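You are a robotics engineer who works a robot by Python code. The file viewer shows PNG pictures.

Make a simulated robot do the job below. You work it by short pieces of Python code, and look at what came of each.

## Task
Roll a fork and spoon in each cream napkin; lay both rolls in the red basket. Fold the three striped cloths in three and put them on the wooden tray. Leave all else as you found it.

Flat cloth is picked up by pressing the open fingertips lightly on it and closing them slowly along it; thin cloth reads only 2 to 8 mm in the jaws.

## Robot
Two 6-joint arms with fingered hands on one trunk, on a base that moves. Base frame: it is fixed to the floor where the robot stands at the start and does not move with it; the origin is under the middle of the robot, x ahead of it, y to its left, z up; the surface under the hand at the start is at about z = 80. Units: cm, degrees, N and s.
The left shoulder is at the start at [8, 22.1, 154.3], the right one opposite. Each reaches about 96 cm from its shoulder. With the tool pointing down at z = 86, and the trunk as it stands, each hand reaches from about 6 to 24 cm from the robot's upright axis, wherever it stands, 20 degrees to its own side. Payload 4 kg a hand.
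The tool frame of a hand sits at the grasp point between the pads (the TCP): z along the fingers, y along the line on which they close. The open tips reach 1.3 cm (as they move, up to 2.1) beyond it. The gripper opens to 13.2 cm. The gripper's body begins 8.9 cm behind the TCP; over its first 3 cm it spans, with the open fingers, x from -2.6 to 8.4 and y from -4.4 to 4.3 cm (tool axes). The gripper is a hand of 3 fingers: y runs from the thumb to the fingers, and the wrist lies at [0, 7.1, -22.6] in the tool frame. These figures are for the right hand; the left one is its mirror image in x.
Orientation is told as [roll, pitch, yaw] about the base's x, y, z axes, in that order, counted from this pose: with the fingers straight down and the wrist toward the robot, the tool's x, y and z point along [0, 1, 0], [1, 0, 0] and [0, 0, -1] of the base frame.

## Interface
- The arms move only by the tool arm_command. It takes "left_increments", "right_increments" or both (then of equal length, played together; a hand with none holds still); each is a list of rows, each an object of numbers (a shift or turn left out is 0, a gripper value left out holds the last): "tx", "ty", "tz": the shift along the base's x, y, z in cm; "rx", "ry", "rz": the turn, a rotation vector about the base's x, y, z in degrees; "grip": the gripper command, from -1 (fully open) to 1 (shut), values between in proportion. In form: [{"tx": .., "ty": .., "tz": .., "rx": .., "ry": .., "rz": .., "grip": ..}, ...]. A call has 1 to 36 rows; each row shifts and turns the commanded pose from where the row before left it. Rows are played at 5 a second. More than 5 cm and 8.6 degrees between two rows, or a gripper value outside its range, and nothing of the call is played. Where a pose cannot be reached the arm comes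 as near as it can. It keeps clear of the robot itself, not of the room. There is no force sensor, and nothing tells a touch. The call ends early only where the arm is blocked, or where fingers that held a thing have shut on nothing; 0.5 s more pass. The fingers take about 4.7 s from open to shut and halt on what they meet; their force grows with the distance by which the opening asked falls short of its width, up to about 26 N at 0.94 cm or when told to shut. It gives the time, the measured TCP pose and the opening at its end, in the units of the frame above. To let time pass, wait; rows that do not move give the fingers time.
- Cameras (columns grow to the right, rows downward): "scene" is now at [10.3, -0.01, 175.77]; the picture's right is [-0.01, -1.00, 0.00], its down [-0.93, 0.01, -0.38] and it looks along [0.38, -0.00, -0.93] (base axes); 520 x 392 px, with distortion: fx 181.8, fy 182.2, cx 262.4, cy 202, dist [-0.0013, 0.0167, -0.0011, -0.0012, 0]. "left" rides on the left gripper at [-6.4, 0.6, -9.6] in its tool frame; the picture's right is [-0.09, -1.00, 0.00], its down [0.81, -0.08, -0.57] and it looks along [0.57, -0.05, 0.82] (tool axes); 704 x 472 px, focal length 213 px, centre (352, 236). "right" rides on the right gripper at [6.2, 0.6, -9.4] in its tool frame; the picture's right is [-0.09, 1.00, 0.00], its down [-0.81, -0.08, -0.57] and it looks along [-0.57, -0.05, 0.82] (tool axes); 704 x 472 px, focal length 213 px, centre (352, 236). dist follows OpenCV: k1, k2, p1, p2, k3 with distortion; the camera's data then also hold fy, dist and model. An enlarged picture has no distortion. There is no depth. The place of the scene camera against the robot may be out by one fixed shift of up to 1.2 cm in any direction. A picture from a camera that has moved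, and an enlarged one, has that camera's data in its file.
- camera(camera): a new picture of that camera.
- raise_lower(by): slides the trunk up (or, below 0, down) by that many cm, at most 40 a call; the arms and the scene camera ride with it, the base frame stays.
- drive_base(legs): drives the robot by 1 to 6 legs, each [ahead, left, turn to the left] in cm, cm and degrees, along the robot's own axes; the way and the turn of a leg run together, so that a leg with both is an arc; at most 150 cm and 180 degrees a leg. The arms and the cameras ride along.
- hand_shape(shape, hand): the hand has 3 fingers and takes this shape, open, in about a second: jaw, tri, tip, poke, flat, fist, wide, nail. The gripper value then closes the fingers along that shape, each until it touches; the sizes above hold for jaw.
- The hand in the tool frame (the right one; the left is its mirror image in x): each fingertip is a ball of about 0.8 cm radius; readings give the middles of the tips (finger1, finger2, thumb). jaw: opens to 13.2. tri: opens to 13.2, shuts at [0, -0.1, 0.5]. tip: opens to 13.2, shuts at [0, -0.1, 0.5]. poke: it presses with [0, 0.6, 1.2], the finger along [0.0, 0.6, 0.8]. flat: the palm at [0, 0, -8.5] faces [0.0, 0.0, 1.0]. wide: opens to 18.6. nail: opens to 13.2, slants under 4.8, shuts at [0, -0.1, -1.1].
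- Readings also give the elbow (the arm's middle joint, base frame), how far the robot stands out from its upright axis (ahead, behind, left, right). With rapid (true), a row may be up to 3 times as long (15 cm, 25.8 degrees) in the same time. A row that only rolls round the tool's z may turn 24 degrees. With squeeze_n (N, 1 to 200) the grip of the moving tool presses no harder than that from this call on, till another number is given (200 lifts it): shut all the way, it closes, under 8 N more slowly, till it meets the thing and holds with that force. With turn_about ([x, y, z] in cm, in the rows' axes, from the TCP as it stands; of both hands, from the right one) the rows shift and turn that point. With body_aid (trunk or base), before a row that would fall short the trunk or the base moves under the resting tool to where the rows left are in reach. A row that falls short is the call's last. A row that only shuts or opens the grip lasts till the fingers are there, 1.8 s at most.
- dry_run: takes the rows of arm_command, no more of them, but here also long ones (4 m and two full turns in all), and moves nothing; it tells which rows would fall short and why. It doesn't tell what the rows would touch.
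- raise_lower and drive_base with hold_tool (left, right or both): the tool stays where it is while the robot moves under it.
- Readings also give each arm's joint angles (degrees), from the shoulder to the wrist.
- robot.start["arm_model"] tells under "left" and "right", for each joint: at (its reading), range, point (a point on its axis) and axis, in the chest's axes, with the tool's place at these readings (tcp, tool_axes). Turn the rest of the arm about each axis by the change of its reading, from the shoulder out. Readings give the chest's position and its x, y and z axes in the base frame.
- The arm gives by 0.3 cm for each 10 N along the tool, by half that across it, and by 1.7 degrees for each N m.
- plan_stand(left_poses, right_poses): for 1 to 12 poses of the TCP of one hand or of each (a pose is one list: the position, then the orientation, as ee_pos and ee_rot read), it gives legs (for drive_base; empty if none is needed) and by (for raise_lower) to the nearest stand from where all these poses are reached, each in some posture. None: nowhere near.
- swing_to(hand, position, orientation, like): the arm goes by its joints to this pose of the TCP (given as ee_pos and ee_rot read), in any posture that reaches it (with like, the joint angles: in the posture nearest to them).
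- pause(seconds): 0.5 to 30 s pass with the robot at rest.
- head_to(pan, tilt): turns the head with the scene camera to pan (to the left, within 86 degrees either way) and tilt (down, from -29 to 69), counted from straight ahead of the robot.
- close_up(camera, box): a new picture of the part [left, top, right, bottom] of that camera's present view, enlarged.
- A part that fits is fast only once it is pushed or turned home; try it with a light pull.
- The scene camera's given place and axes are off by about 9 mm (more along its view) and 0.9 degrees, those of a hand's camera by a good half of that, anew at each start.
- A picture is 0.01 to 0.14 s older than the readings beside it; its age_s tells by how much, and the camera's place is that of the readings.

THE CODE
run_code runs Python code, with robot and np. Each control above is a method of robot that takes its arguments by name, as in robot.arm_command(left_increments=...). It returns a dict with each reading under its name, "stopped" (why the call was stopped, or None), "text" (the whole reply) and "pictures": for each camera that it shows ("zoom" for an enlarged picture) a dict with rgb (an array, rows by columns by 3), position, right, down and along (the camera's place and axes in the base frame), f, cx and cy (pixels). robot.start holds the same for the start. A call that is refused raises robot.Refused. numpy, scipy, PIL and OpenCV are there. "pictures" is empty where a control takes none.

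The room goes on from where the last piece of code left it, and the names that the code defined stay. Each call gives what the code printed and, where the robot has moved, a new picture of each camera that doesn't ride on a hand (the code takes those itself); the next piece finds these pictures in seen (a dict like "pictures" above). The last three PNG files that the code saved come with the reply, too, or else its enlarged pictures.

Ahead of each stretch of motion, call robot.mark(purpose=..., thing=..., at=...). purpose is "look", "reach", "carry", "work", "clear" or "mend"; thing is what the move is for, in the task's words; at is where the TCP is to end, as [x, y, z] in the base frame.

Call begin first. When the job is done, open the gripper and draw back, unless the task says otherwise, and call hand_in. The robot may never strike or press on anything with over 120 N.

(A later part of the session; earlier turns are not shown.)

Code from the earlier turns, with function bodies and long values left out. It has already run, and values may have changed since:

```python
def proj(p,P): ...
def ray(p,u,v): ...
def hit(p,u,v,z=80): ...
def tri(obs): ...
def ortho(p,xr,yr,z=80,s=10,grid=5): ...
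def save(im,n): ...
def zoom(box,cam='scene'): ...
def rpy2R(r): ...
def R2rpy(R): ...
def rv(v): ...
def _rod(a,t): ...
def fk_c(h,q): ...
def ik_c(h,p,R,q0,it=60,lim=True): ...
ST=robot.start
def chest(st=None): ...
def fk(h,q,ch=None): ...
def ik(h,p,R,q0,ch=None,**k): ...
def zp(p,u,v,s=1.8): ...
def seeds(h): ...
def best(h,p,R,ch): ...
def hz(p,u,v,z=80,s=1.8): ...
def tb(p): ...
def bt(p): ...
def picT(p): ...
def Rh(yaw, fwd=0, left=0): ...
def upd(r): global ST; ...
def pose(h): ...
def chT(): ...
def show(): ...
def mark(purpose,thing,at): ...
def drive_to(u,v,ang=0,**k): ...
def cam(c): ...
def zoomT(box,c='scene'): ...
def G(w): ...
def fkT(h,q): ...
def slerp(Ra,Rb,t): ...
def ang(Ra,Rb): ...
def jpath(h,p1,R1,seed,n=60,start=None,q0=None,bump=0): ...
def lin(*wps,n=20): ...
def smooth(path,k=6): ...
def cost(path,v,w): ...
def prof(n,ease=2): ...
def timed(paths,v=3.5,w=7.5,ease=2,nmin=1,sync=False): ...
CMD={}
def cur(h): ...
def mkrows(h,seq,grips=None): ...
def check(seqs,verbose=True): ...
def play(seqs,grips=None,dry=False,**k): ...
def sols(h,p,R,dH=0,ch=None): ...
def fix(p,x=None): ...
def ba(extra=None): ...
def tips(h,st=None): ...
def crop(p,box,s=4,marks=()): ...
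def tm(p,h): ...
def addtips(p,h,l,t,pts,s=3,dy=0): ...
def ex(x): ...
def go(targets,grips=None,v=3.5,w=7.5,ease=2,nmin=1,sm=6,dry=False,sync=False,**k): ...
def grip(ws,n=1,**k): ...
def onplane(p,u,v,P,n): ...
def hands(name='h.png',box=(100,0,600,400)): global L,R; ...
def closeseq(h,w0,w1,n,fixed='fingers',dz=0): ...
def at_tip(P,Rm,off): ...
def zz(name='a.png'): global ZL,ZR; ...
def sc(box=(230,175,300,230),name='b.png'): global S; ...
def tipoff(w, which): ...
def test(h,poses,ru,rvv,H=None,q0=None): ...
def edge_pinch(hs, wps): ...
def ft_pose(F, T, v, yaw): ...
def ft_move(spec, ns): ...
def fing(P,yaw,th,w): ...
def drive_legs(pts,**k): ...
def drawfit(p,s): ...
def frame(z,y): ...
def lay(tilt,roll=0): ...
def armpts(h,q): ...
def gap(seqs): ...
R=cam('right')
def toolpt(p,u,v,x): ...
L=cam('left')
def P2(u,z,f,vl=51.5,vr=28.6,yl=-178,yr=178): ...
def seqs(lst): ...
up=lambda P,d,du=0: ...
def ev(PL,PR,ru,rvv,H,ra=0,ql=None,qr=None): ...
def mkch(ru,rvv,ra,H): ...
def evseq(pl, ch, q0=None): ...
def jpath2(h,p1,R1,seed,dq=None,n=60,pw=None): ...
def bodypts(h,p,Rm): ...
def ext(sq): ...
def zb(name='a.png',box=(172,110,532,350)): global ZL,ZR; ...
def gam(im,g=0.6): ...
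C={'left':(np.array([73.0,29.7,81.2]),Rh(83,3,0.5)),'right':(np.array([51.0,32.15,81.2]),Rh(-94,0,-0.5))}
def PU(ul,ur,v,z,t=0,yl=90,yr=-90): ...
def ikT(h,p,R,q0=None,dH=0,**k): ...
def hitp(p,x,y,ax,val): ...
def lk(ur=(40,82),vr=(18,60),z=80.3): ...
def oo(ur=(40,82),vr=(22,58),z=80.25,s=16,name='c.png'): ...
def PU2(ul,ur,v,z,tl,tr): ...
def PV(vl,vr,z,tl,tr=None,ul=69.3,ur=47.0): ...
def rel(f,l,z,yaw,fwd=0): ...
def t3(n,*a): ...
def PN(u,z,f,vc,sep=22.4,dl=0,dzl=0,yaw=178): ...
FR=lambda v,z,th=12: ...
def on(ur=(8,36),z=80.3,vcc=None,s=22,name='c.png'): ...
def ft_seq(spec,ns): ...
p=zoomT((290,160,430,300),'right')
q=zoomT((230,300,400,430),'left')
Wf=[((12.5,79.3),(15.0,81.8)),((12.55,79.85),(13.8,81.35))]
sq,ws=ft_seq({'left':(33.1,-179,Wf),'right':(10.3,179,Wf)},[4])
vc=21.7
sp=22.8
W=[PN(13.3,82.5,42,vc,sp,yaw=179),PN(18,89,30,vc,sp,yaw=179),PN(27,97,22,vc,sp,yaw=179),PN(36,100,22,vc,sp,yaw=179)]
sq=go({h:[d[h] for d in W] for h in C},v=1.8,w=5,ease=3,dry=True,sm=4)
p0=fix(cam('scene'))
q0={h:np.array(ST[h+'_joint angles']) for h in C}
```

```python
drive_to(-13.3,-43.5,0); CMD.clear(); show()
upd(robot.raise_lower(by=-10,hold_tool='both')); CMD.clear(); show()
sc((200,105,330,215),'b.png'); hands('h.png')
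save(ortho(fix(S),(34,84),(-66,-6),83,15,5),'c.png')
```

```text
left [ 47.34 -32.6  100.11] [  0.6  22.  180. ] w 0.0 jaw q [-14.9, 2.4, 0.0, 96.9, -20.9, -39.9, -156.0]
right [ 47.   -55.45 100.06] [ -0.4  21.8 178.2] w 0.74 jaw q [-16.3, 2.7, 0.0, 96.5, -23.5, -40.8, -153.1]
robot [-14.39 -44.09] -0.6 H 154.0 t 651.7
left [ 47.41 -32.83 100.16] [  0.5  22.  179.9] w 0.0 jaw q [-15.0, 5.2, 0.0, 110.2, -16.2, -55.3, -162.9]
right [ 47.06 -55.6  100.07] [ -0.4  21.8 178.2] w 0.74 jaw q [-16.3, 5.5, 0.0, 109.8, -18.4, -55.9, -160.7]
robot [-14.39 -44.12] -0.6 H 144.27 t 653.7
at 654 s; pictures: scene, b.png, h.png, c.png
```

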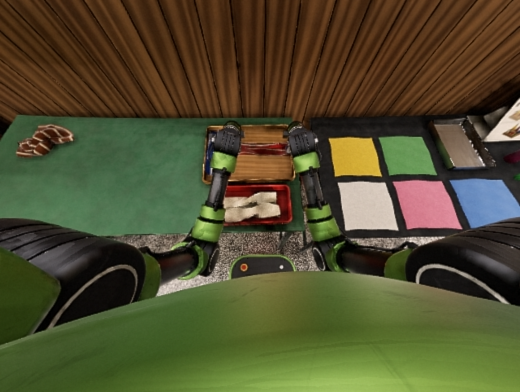

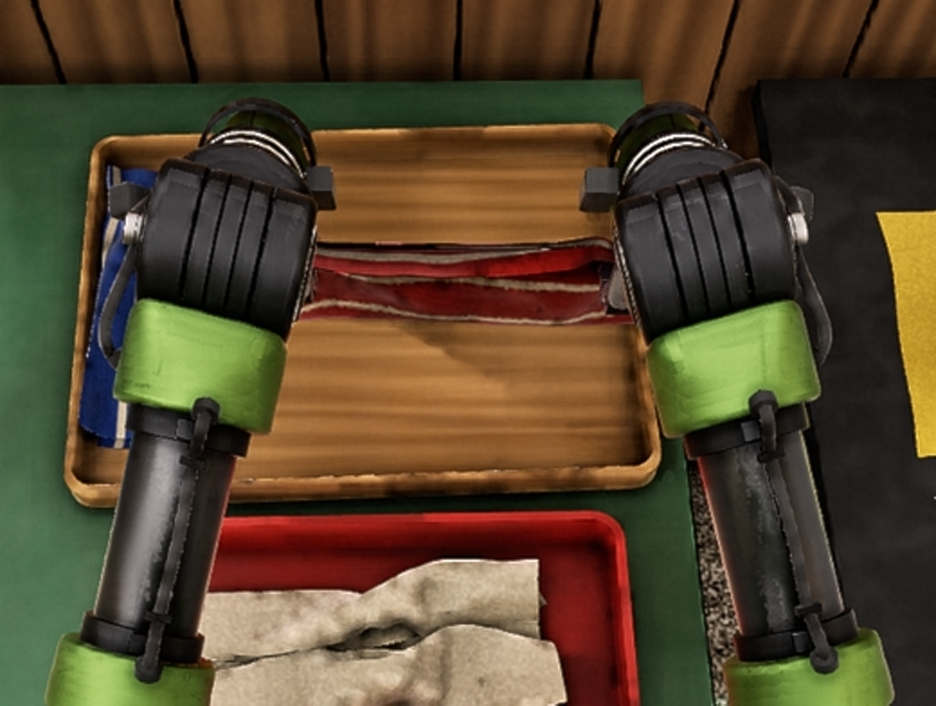

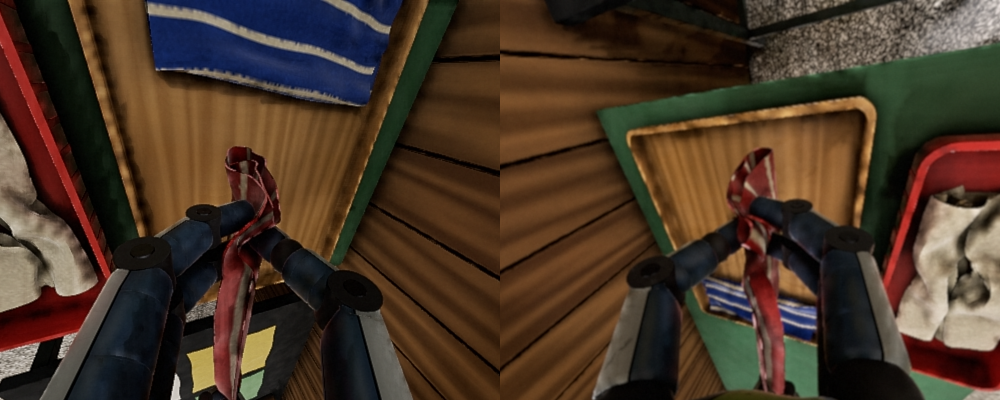

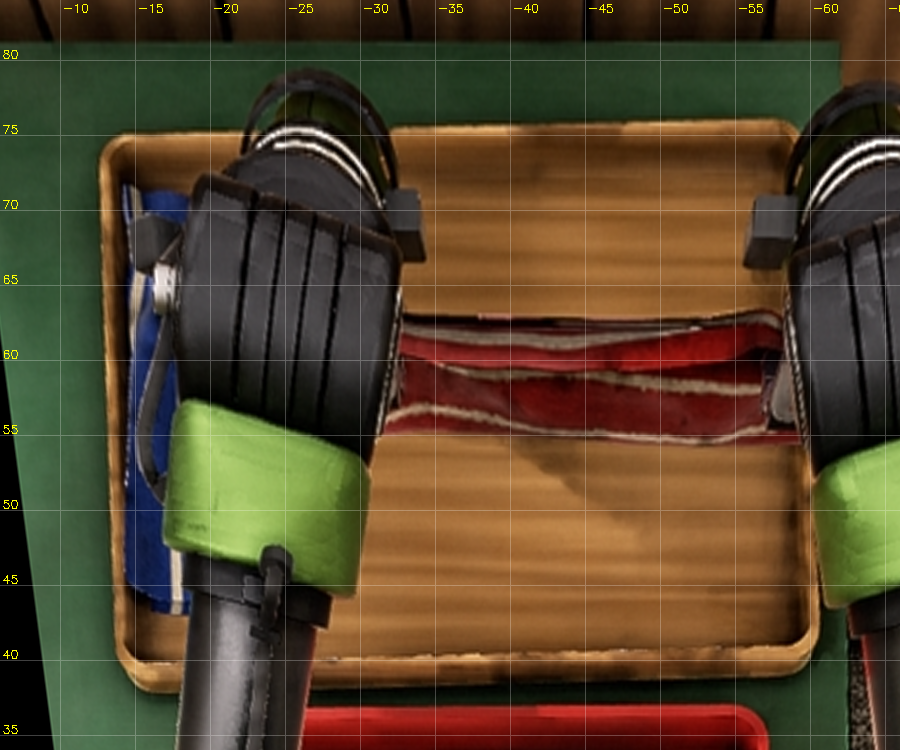

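```python
vc=-43.25; sp=22.7
W=[PN(64,98,27,vc,sp,yaw=179),PN(72,94.5,32,vc,sp,yaw=179),PN(71.8,92,32,vc,sp,yaw=179),PN(67.5,88.3,32,vc,sp,yaw=179),PN(62.3,83.3,34,vc,sp,yaw=179)]
sq=go({h:[d[h] for d in W] for h in C},v=1.4,w=5,ease=3,dry=True,sm=3); print(gap(sq))
```

```text
left n 33 err 0.02 margin 8.9 jump 16.0 [-11.  26.   0.  46. -98. -12. -78.] zmin 83.3
right n 33 err 0.02 margin 11.2 jump 23.3 [ -14.   28.    0.   43. -102.  -13.  -74.] zmin 83.3
22.4
at 654 s; pictures: none, as the robot has not moved
```

```python
W=[PN(64,98,25,vc,sp,yaw=179),PN(71.8,94.5,28,vc,sp,yaw=179),PN(71.6,92,28,vc,sp,yaw=179),PN(67.4,88.3,27,vc,sp,yaw=179),PN(62.3,83.3,26,vc,sp,yaw=179)]
sq=go({h:[d[h] for d in W] for h in C},v=1.4,w=5,ease=3,dry=True,sm=3); print(gap(sq))
r=play(sq,dry=True)
```

```text
left n 33 err 0.02 margin 8.7 jump 10.7 [ -10.   29.    0.   46.  -50.  -14. -126.] zmin 83.3
right n 33 err 0.02 margin 11.1 jump 22.5 [ -13.   31.    0.   42.  -58.  -14. -117.] zmin 83.3
22.4
every row is in reach
left fingertips at the last pose, as now bent (base frame): [[45.5, -52.2, 82.5], [44.7, -54.5, 82.6], [46.0, -53.7, 83.1]]
right fingertips at the last pose, as now bent (base frame): [[35.4, -75.3, 82.7], [36.2, -73.1, 82.7], [36.8, -74.6, 83.4]]
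at 654 s; pictures: scene
```

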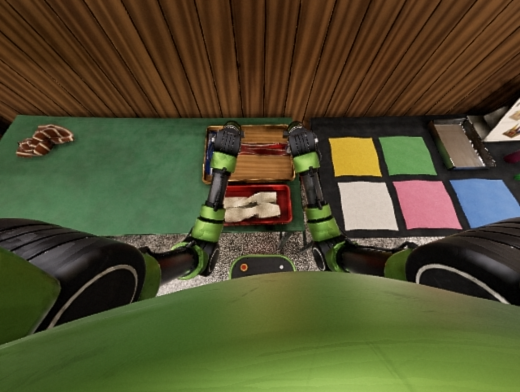

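```python
upd(robot.raise_lower(by=-4.5)); CMD.clear()
W=[PN(62,95.5,22,vc,sp,yaw=178),PN(71.6,94,24,vc,sp,yaw=178),PN(71.6,92,24,vc,sp,yaw=178),PN(67.4,88.3,24,vc,sp,yaw=178),PN(62.3,83.3,25,vc,sp,yaw=178)]
sq=go({h:[d[h] for d in W] for h in C},v=1.4,w=5,ease=3,dry=True,sm=3); print(gap(sq)); assert check(sq,False)
play(sq)
sc((215,110,315,190),'b.png'); zb('a.png',(150,90,510,330)); hands('h.png'); on((54,80),81.3)
```

```text
left n 31 err 0.02 margin 8.4 jump 6.5 [ -10.   26.    0.   59.  -29.  -23. -146.] zmin 83.3
right n 31 err 0.02 margin 10.6 jump 7.0 [ -13.   28.    0.   56.  -34.  -23. -142.] zmin 83.3
22.2
left at [ 62.28 -31.86  83.25] off [-0.02  0.04 -0.05] ang 0.2 w 0.0 t 662.3
right at [ 62.2  -54.57  83.21] off [-0.1   0.03 -0.09] ang 0.1 w 0.74 t 662.3
at 662 s; pictures: scene, a.png, h.png, c.png
```

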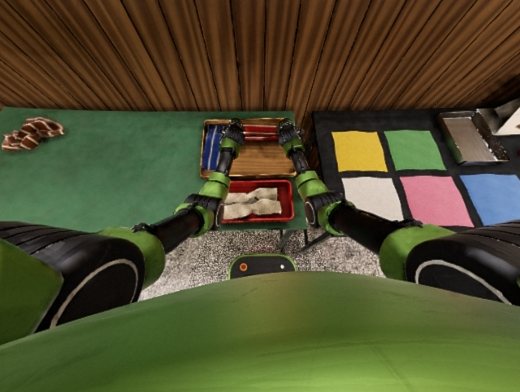

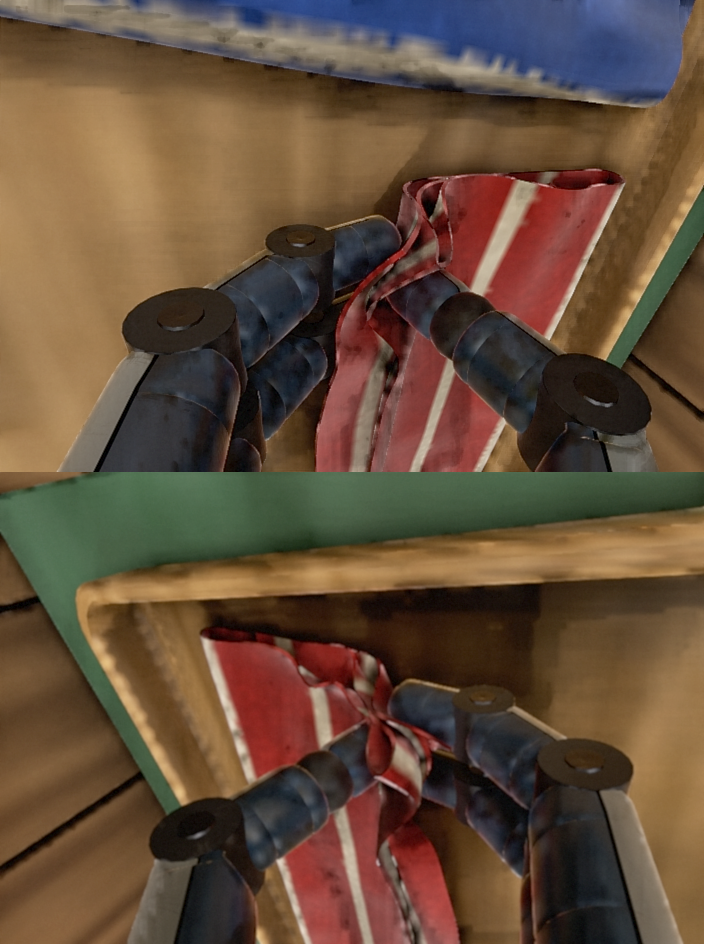

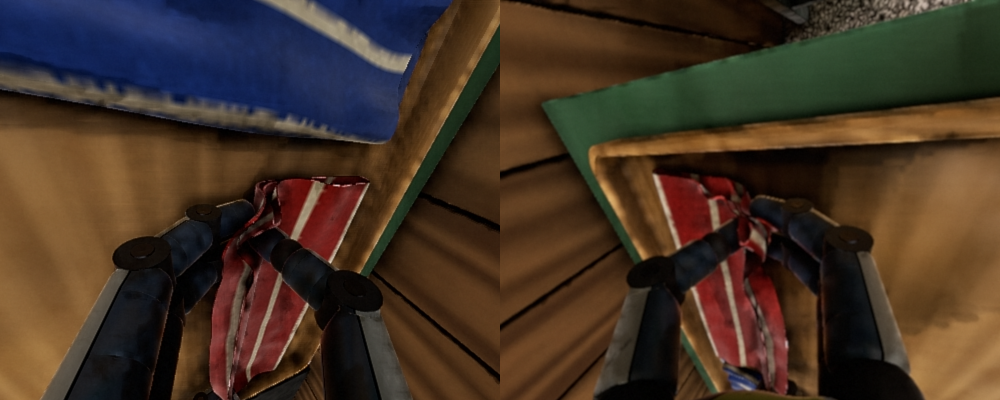

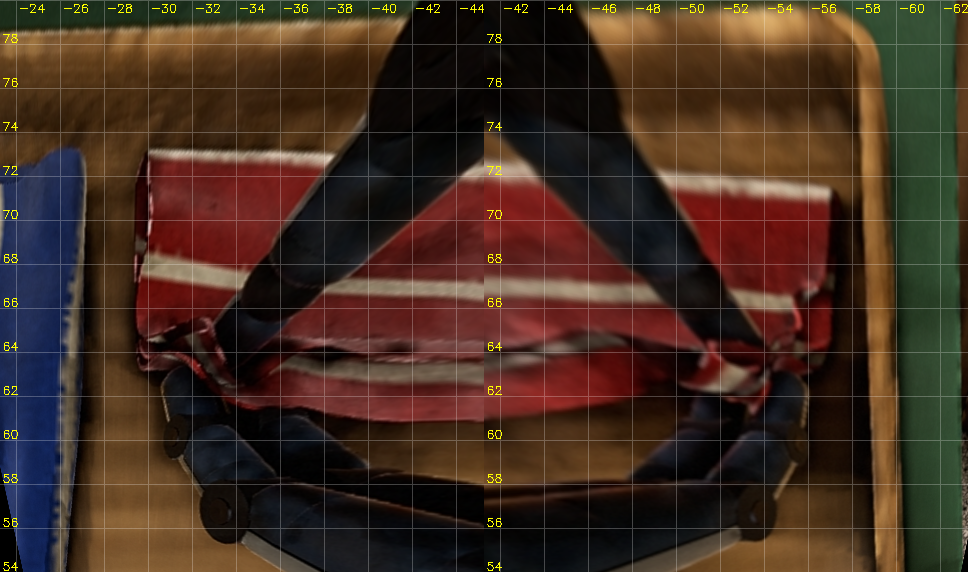

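```python
W=PN(61.6,82.4,33,vc,sp,dl=-0.5,yaw=178)
go({h:[W[h]] for h in W},v=0.5,w=2.5)
mark('clear','red striped cloth',[45,-55,97])
W=[PN(61.6-0.1*i,82.4+0.15*i,33,vc,sp,dl=-0.5,yaw=178) for i in range(1,5)]
play(seqs(W),{h:[1.0,1.7,2.3,2.3] for h in C})
W=[PN(58.3,83.6,31,vc,sp,dl=-0.5,yaw=178),PN(54,89,22,vc,24,yaw=177),PN(40,98,10,vc,28,yaw=174)]
go({h:[d[h] for d in W] for h in C},v=2.0,w=4,ease=3,sm=4)
sc((195,110,305,190),'b.png'); hands('h.png',(0,0,704,472))
save(ortho(fix(S),(36,80),(-64,-8),81.3,17,2),'c.png')
```

```text
left at [ 61.07 -31.83  82.35] off [-0.03  0.07 -0.05] ang 0.3 w 0.0 t 663.9
right at [ 61.53 -54.52  82.26] off [-0.07  0.08 -0.14] ang 0.1 w 0.74 t 663.9
left at [ 60.66 -31.84  82.94] off [-0.04  0.06 -0.06] ang 0.3 w 2.46 t 665.3
right at [ 61.12 -54.51  82.93] off [-0.08  0.09 -0.07] ang 0.1 w 2.44 t 665.3
left at [ 39.93 -29.12  97.93] off [-0.07  0.13 -0.07] ang 0.1 w 2.42 t 669.5
right at [ 39.9  -57.22  97.97] off [-0.1   0.03 -0.03] ang 0.1 w 2.39 t 669.5
at 669 s; pictures: scene, b.png, h.png, c.png
```

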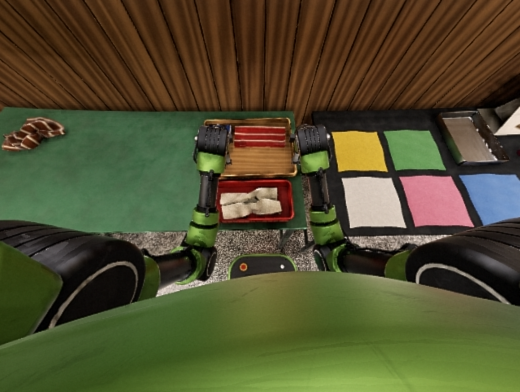

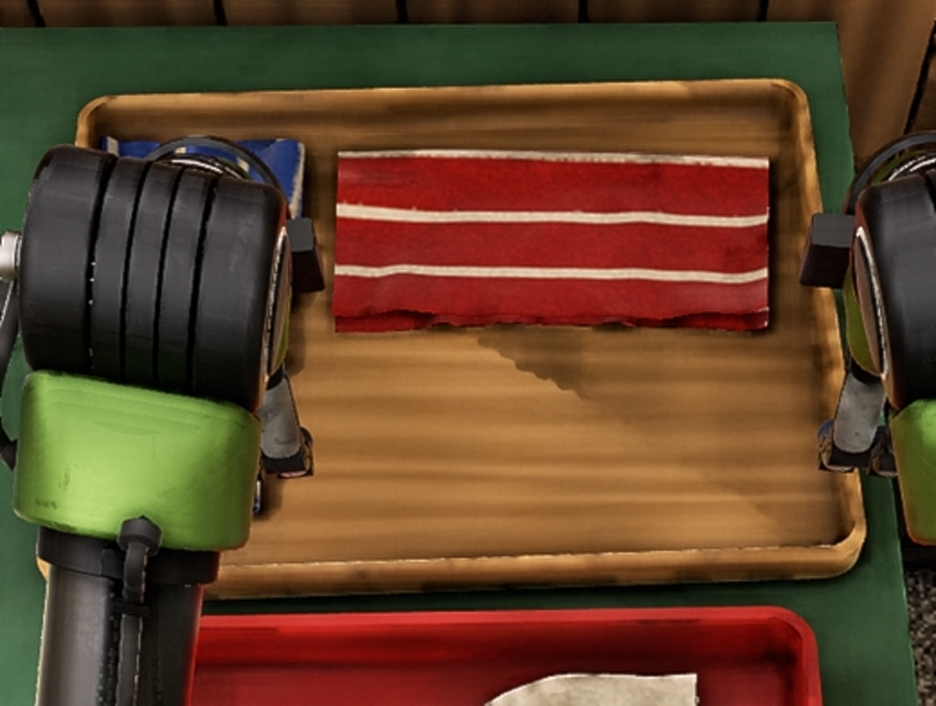

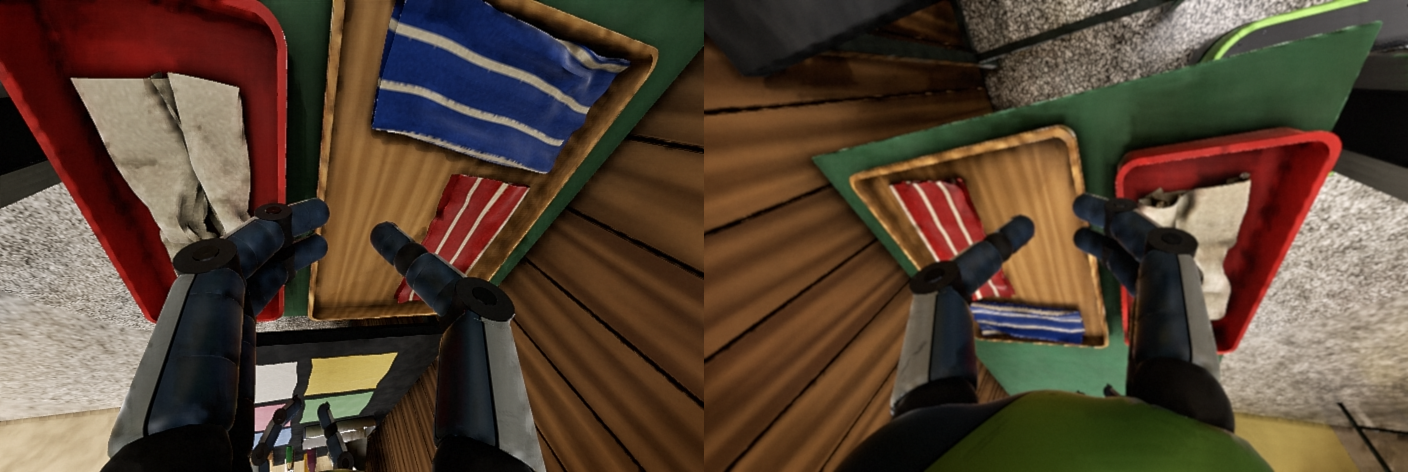

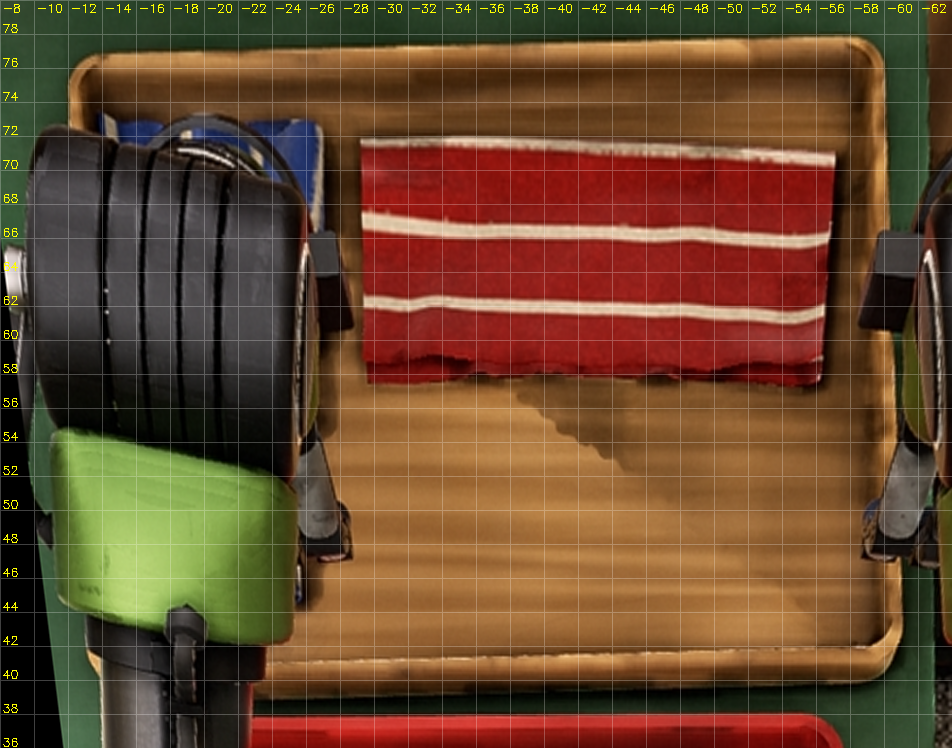

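```python
q0={h:np.array(ST[h+'_joint angles']) for h in C}
for ra,rvv in((0,56),(0,60),(10,52),(15,48)):
  for H in(139.8,136):
    P={'left':(np.array([74.6,77.3,81.2]),Rh(-170,1)),'right':(np.array([66,61.5,81.3]),Rh(150,0))}
    r=evseq([P],mkch(-1.5,rvv,ra,H),q0); print(ra,rvv,H,r)
```

```text
0 56 139.8 {'mg': (11, 24), 'gap': np.float64(11.5), 'ez': 115, 'ql': array([  -2.,   43.,    0.,   34.,  -13.,  -37., -161.]), 'qr': array([ -30.,   47.,    0.,   26.,  -41.,  -58., -102.])}
0 56 136 {'mg': (8, 40), 'gap': np.float64(11.3), 'ez': 110, 'ql': array([  -2.,   40.,    0.,   46.,  -11.,  -46., -164.]), 'qr': array([ -30.,   42.,    0.,   42.,  -37.,  -67., -110.])}
0 60 139.8 {'mg': (17, 38), 'gap': np.float64(12.0), 'ez': 113, 'ql': array([  -6.,   44.,    0.,   32.,  -17.,  -37., -155.]), 'qr': array([ -27.,   40.,    0.,   40.,  -38.,  -62., -110.])}
0 60 136 {'mg': (14, 47), 'gap': np.float64(11.8), 'ez': 109, 'ql': array([  -6.,   40.,    0.,   45.,  -14.,  -47., -158.]), 'qr': array([ -27.,   37.,    0.,   51.,  -35.,  -68., -115.])}
10 52 139.8 None
10 52 136 None
15 48 139.8 None
15 48 136 None
at 669 s; pictures: none, as the robot has not moved
```

```python
mark('reach','brown striped cloth',[66,61.5,81.3])
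drive_to(-2,56,0); CMD.clear(); show()
sc((195,108,275,178),'b.png'); hands('h.png',(0,0,704,472))
```

```text
left [52.12 72.31 97.94] [   1.2   10.  -173.2] w 2.42 jaw q [-12.1, 3.0, 0.0, 122.5, -13.8, -77.1, -163.9]
right [52.46 44.23 98.  ] [ -0.9  10.  174.6] w 2.39 jaw q [-15.9, 4.2, 0.0, 121.0, -16.0, -77.5, -161.7]
robot [-1.82 56.65] 0.3 H 139.53 t 674.6
at 675 s; pictures: scene, b.png, h.png
```

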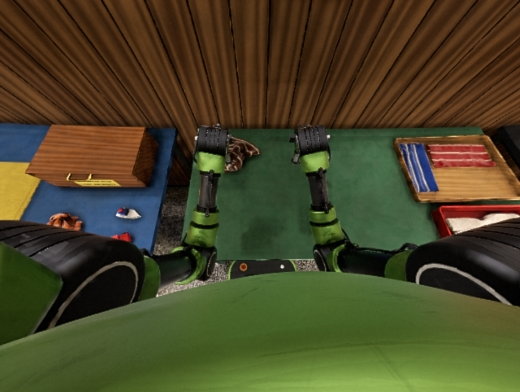

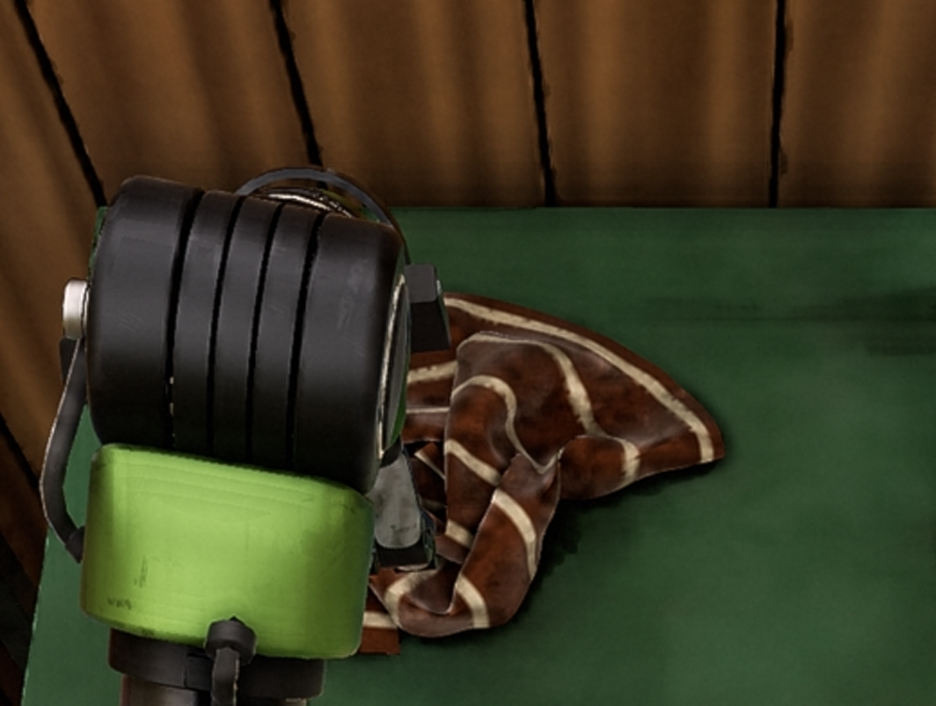

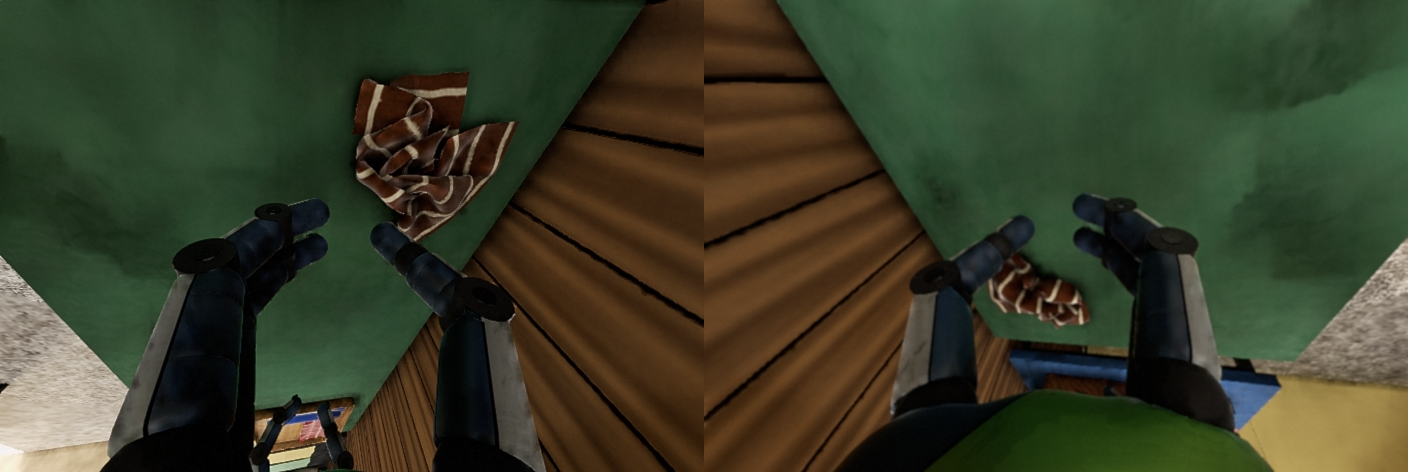

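```python
ZL=zoomT((340,60,540,250),'left'); save(gam(ZL['rgb'],0.7),'a.png')
save(gam(np.hstack([ortho(fix(ZL),(52,82),(55,86),80.3,22,2),ortho(fix(S),(52,82),(55,86),80.3,22,2)]),0.7),'c.png')
```

```text
at 675 s; pictures: a.png, c.png
```

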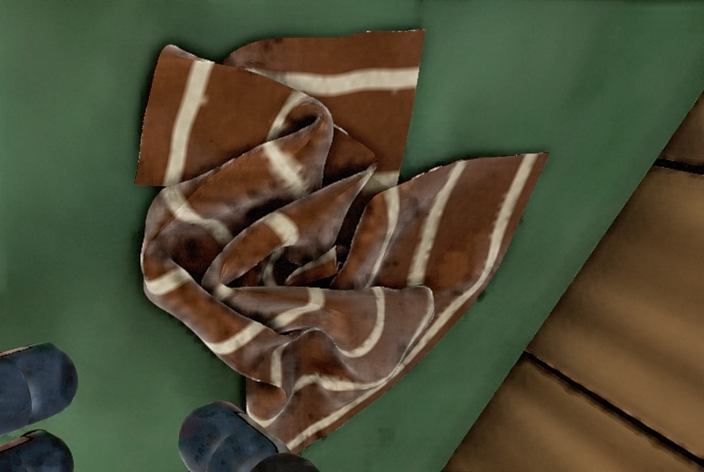

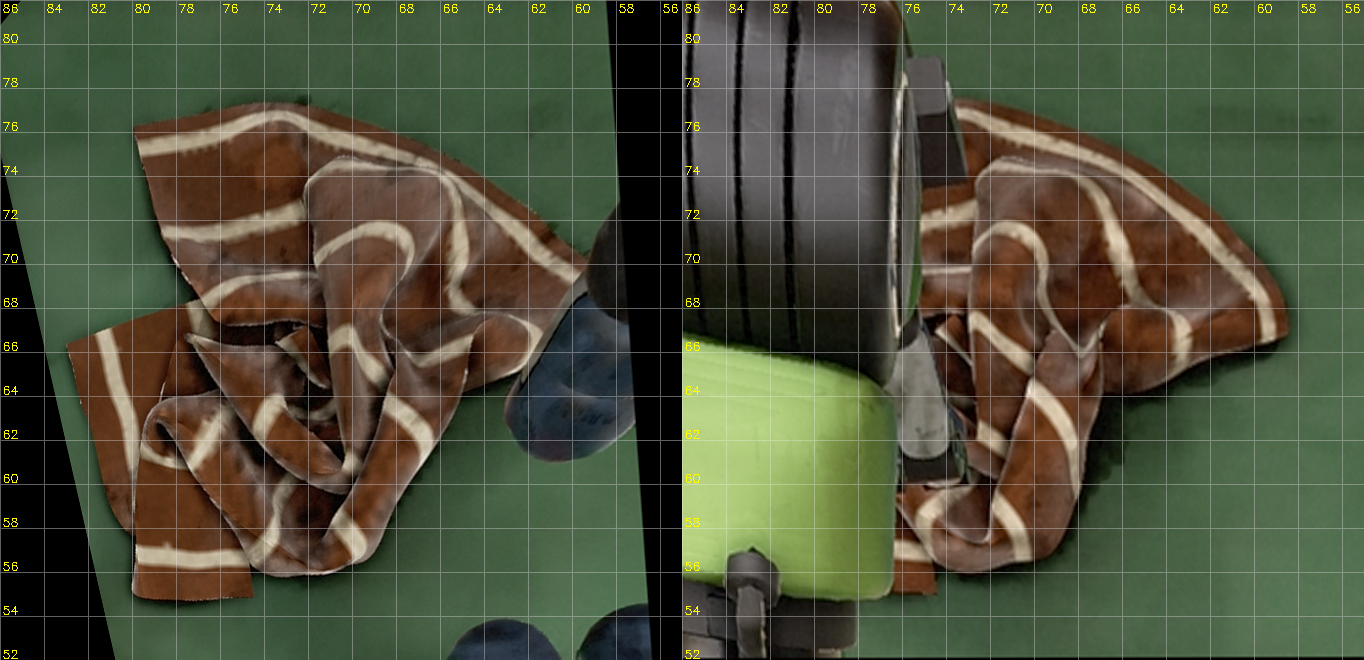

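```python
G_={'left':(np.array([73.7,77.2,81.25]),Rh(-173,0,0)),'right':(np.array([67.7,59.9,81.3]),Rh(170,-0.5,0))}
T={h:[up(G_[h],11,-4),up(G_[h],4)] for h in G_}
sq=go(T,v=3.0,dry=True); print(gap(sq), gap({h:[G_[h]] for h in G_}))
for h in G_: print(sols(h,*G_[h]))
assert gap(sq)>14
play(sq,{'left':3.6,'right':4.6})
lk(); save(gam(np.hstack([ortho(fix(L),(62,82),(68,86),80.3,30,2),ortho(fix(R),(60,80),(52,70),80.8,30,2)]),0.7),'c.png')
```

```text
left n 12 err 0.00 margin 2.5 jump 8.6 [  -3.   40.    0.   47.   -8.  -48. -167.] zmin 85.2
right n 12 err 0.00 margin 11.2 jump 9.0 [ -25.   40.    0.   47.  -26.  -56. -136.] zmin 85.3
15.5 15.6
[array([  -2.5,   43. ,    0. ,   34.8,   -9.7,  -38.6, -165.2])]
[array([ -25.5,   43.2,    0. ,   34.6,  -29.8,  -48.1, -130. ])]
left at [73.7  77.11 85.23] off [ 0.   -0.09 -0.02] ang 0.1 w 3.68 t 677.6
right at [67.71 59.77 85.24] off [ 0.01 -0.13 -0.06] ang 0.2 w 4.6 t 677.6
at 678 s; pictures: scene, h.png, c.png
```

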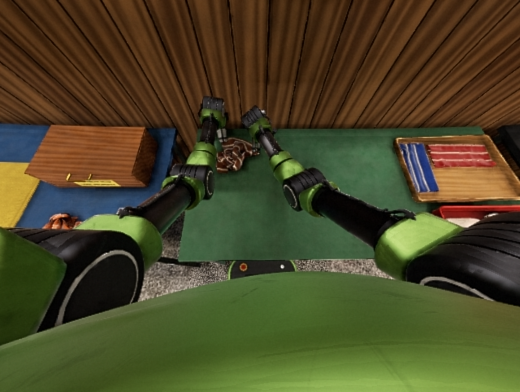

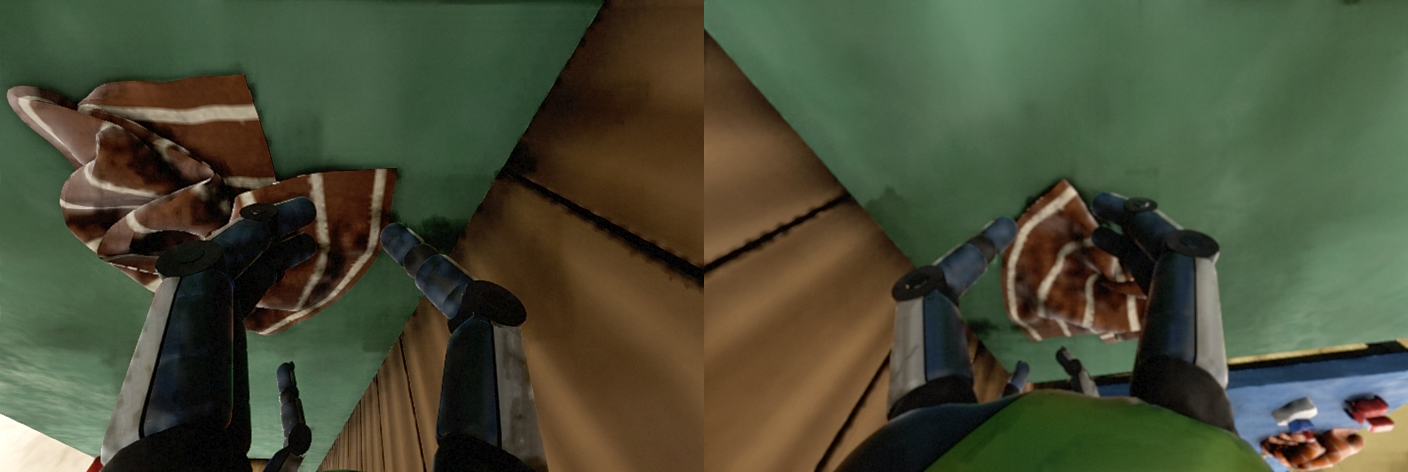

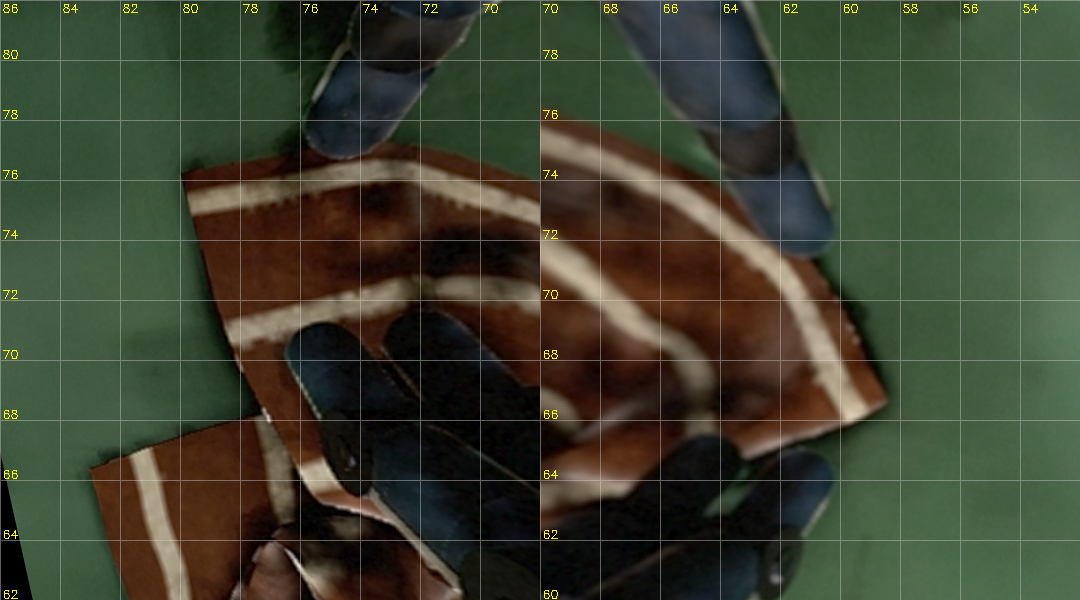

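```python
G_={'left':(np.array([73.8,77.0,81.25]),Rh(-173,0,0)),'right':(np.array([68.2,60.6,81.25]),Rh(172,-0.5,0))}
print(gap({h:[G_[h]] for h in G_}))
go({h:[G_[h]] for h in G_},grips={'left':3.6,'right':3.3},v=1.1,ease=3)
mark('work','brown striped cloth',[50,50,122])
wl=list(np.linspace(3.6,1.2,7)[1:]); wr=list(np.linspace(3.3,1.2,7)[1:])
play({h:[up(G_[h],-0.1*min(i,3)/3) for i in range(8)] for h in G_},{'left':wl+[0,0],'right':wr+[0,0]})
zb()
```

```text
14.9
left at [73.88 76.86 81.51] off [ 0.08 -0.14  0.26] ang 0.1 w 3.7 t 679.5
right at [68.31 60.5  81.49] off [ 0.11 -0.1   0.24] ang 0.4 w 3.29 t 679.5
left at [73.92 76.85 81.3 ] off [ 0.12 -0.15  0.15] ang 0.0 w 1.03 t 682.4
right at [68.28 60.54 81.17] off [ 0.08 -0.06  0.02] ang 0.4 w 0.44 t 682.4
at 682 s; pictures: scene, a.png
```

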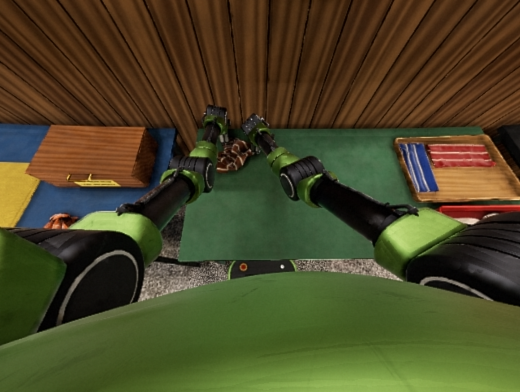

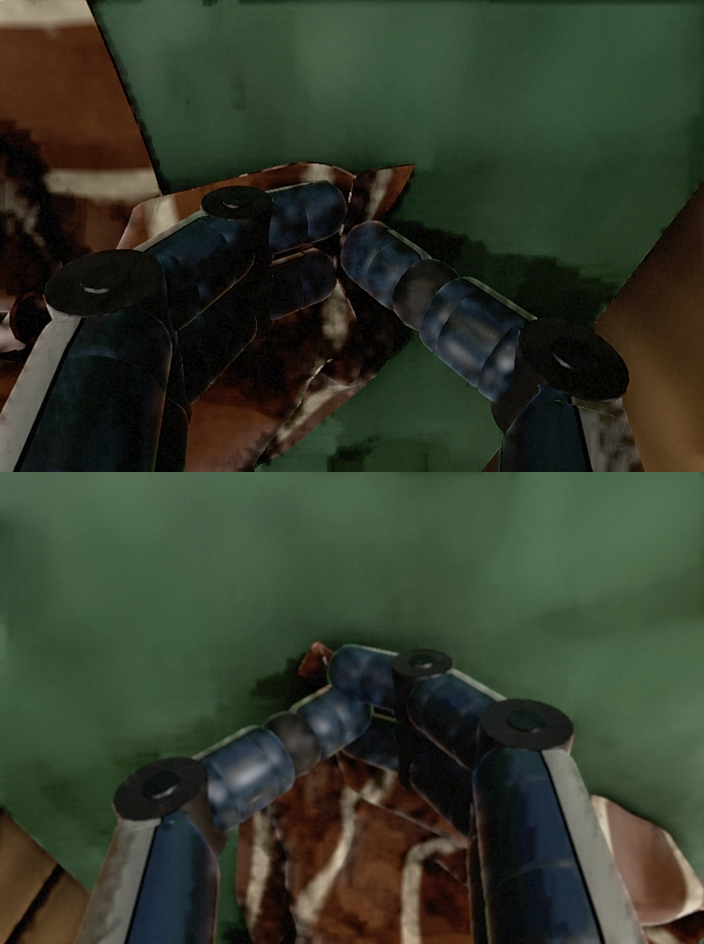

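```python
W=[{'left':up(G_['left'],3,-1),'right':up(G_['right'],3,-0.5)},{'left':(np.array([69,75,91]),Rh(-174,6)),'right':(np.array([66.5,57,91]),Rh(175,6))}]
sq=go({h:[d[h] for d in W] for h in C},v=1.5,ease=3,dry=True); print(gap(sq)); play(sq)
zb(); sc((195,100,295,190),'b.png')
```

```text
left n 11 err 0.01 margin 4.2 jump 6.2 [  -5.   26.    0.   79.   -8.  -60. -168.] zmin 81.5
right n 11 err 0.01 margin 24.7 jump 6.2 [ -24.   30.    0.   73.  -23.  -62. -147.] zmin 81.5
14.8
left at [69.04 74.82 91.01] off [ 0.04 -0.18  0.01] ang 0.2 w 1.01 t 685.4
right at [66.53 56.83 90.93] off [ 0.03 -0.17 -0.07] ang 0.3 w 0.37 t 685.4
at 685 s; pictures: scene, a.png, b.png
```

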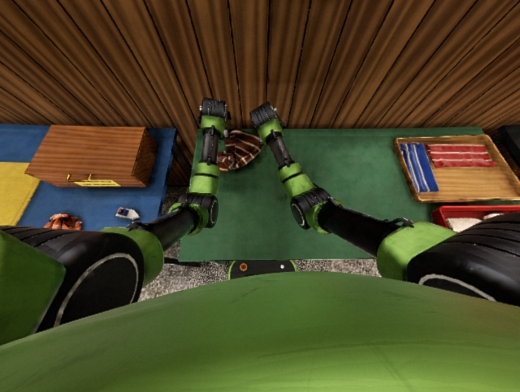

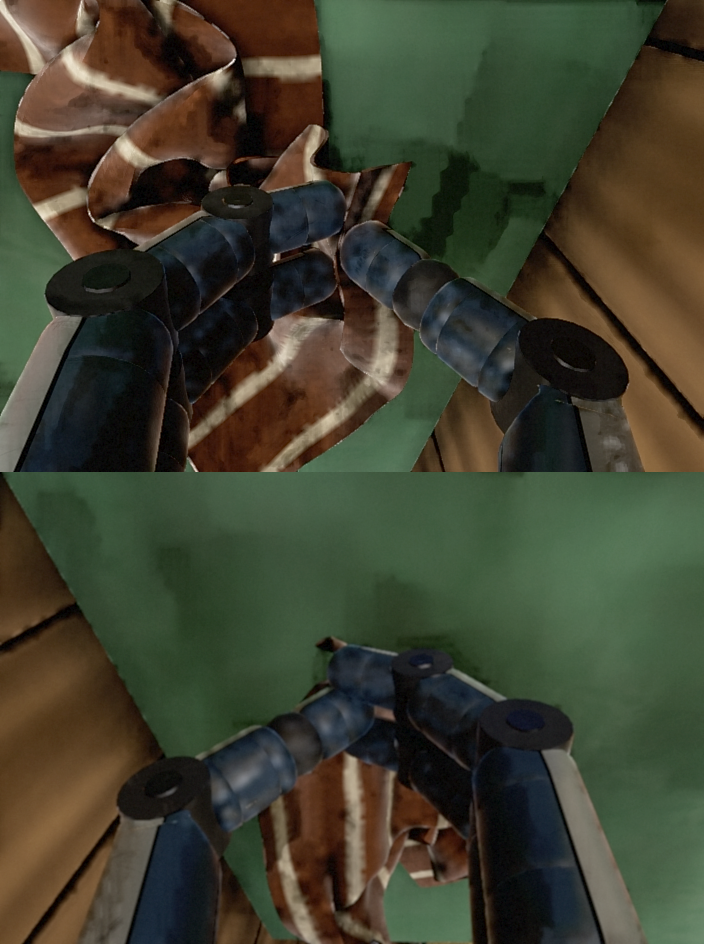

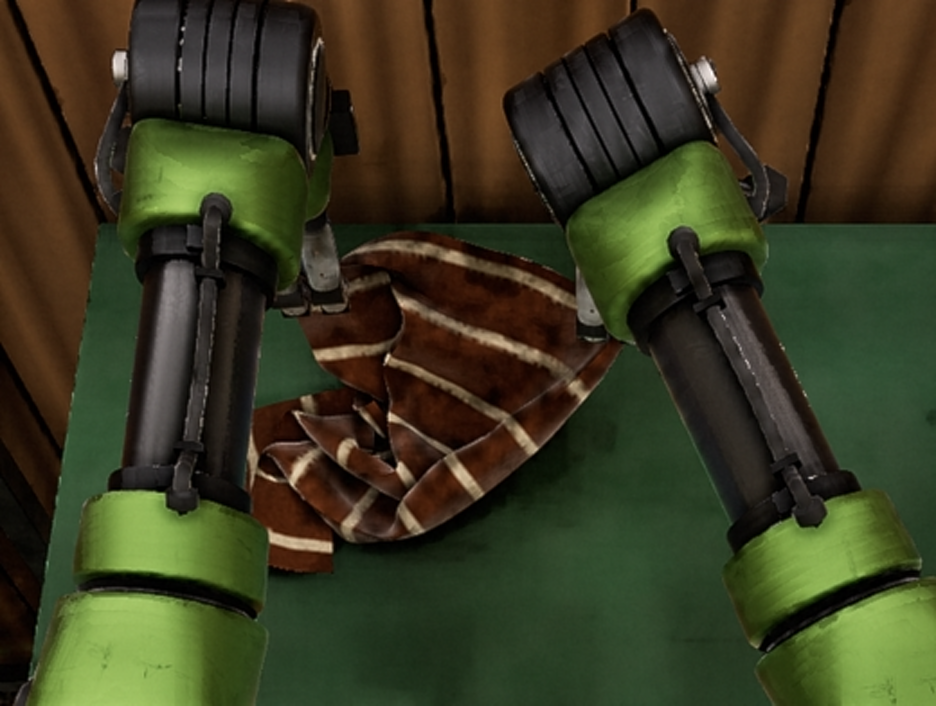

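```python
W=[PN(64,101,16,63,20,dl=1,yaw=175),PN(58,110,28,58.5,21.3,yaw=176)]
sq=go({h:[d[h] for d in W] for h in C},v=2.0,ease=3,dry=True); print(gap(sq)); play(sq)
upd(robot.raise_lower(by=14.5)); CMD.clear(); show()
sc((200,105,330,225),'b.png'); lk()
```

```text
left n 15 err 0.02 margin 4.2 jump 4.6 [ -16.   11.    0.  127.  -18.  -72. -165.] zmin 91.4
right n 15 err 0.02 margin 10.8 jump 4.7 [ -21.   13.    0.  125.  -23.  -73. -161.] zmin 91.4
16.9
STOPPED: stopped in row 15 (right hand): the held thing left the tool; the commanded pose is now the measured one
t: 688.6
left_ee_pos: [80.46, 41.27, 109.61]
left_ee_rot: [2.1, 27.5, 162.1]
left_gripper_width: 0.99
left_shape: jaw
left_fingertips: [[-1.24, 0.76, 0.29], [1.19, 0.9, 0.28], [-0.02, -0.72, 0.1]]
left_joint angles: [-16.2, 11.3, 0.0, 126.7, -18.4, -72.4, -164.8]
left_elbow: [44.6, 63.4, 103.5]
right_ee_pos: [72.24, 21.62, 109.63]
right_ee_rot: [-2.3, 27.4, 152.6]
right_gripper_width: 0.0
right_sh
left [ 58.34  69.18 124.06] [   2.1   27.5 -175.2] w 0.99 jaw q [-16.1, 11.2, 0.0, 126.8, -18.4, -72.5, -164.8]
right [ 58.42  47.86 124.02] [ -2.2  27.3 175.3] w 0.0 jaw q [-21.2, 12.7, 0.0, 124.7, -23.3, -73.2, -161.0]
robot [-1.83 56.61] 0.3 H 154.04 t 691.2
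at 692 s; pictures: scene, b.png, h.png
```

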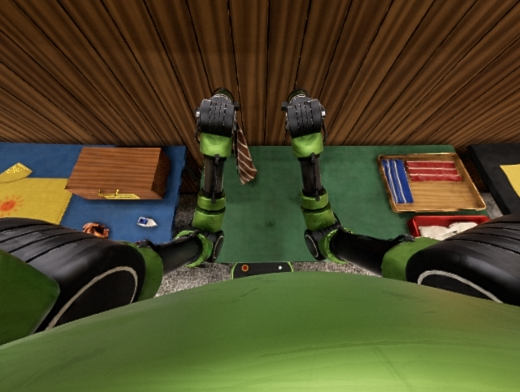

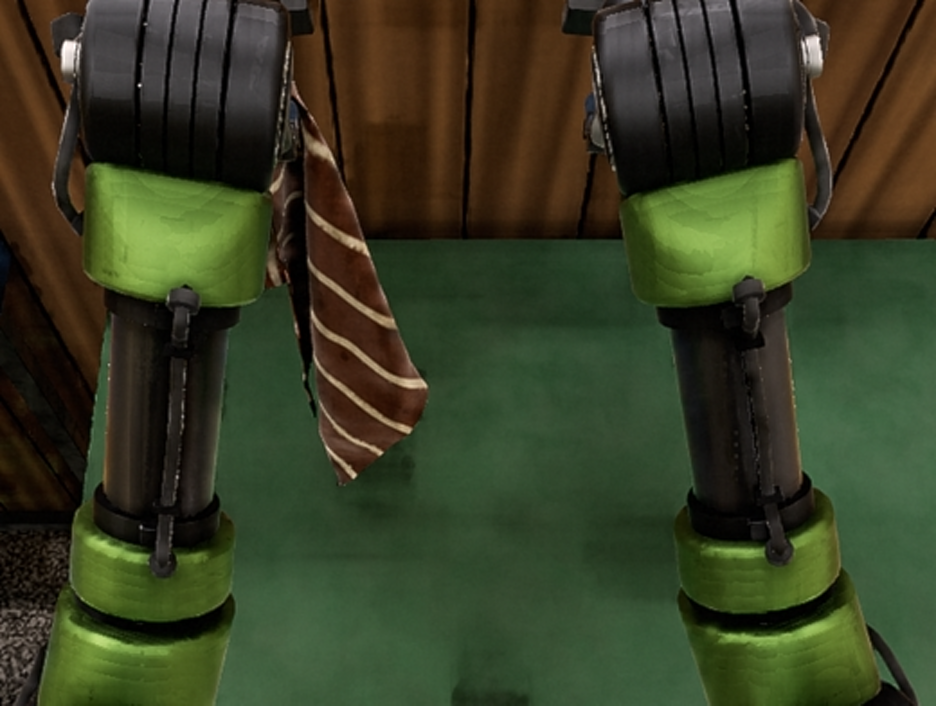

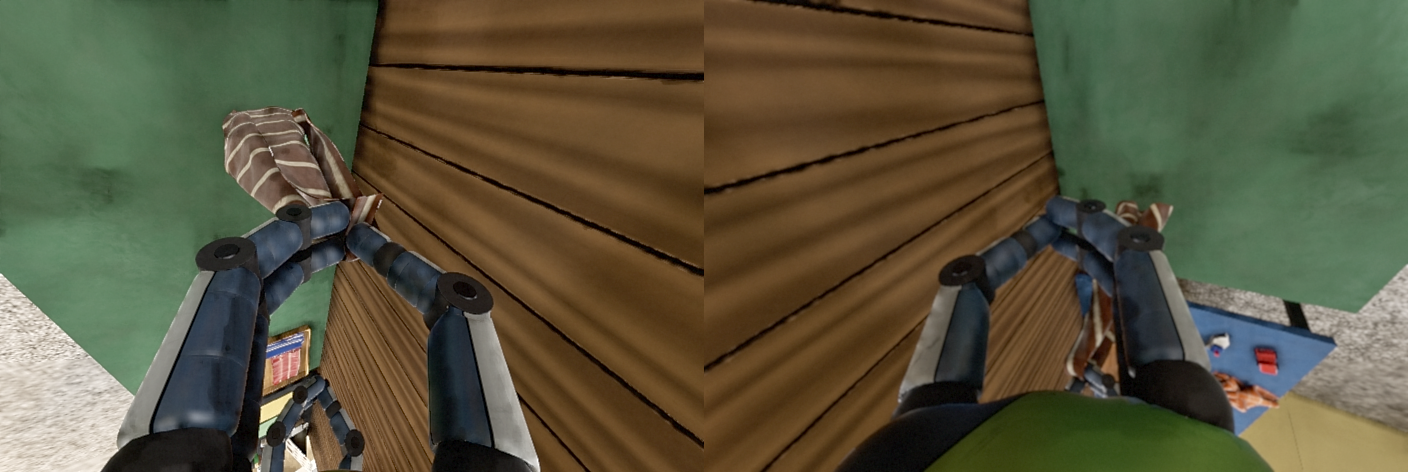

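```python
show()
sc((150,60,400,260),'a.png')
hands('b.png')
```

```text
left [ 58.34  69.18 124.06] [   2.1   27.5 -175.2] w 0.99 jaw q [-16.1, 11.2, 0.0, 126.8, -18.4, -72.5, -164.8]
right [ 58.42  47.86 124.02] [ -2.2  27.3 175.3] w 0.0 jaw q [-21.2, 12.7, 0.0, 124.7, -23.3, -73.2, -161.0]
robot [-1.83 56.61] 0.3 H 154.04 t 691.2
<lambda> (P, d, du=0)
at 695 s; pictures: a.png, b.png
```

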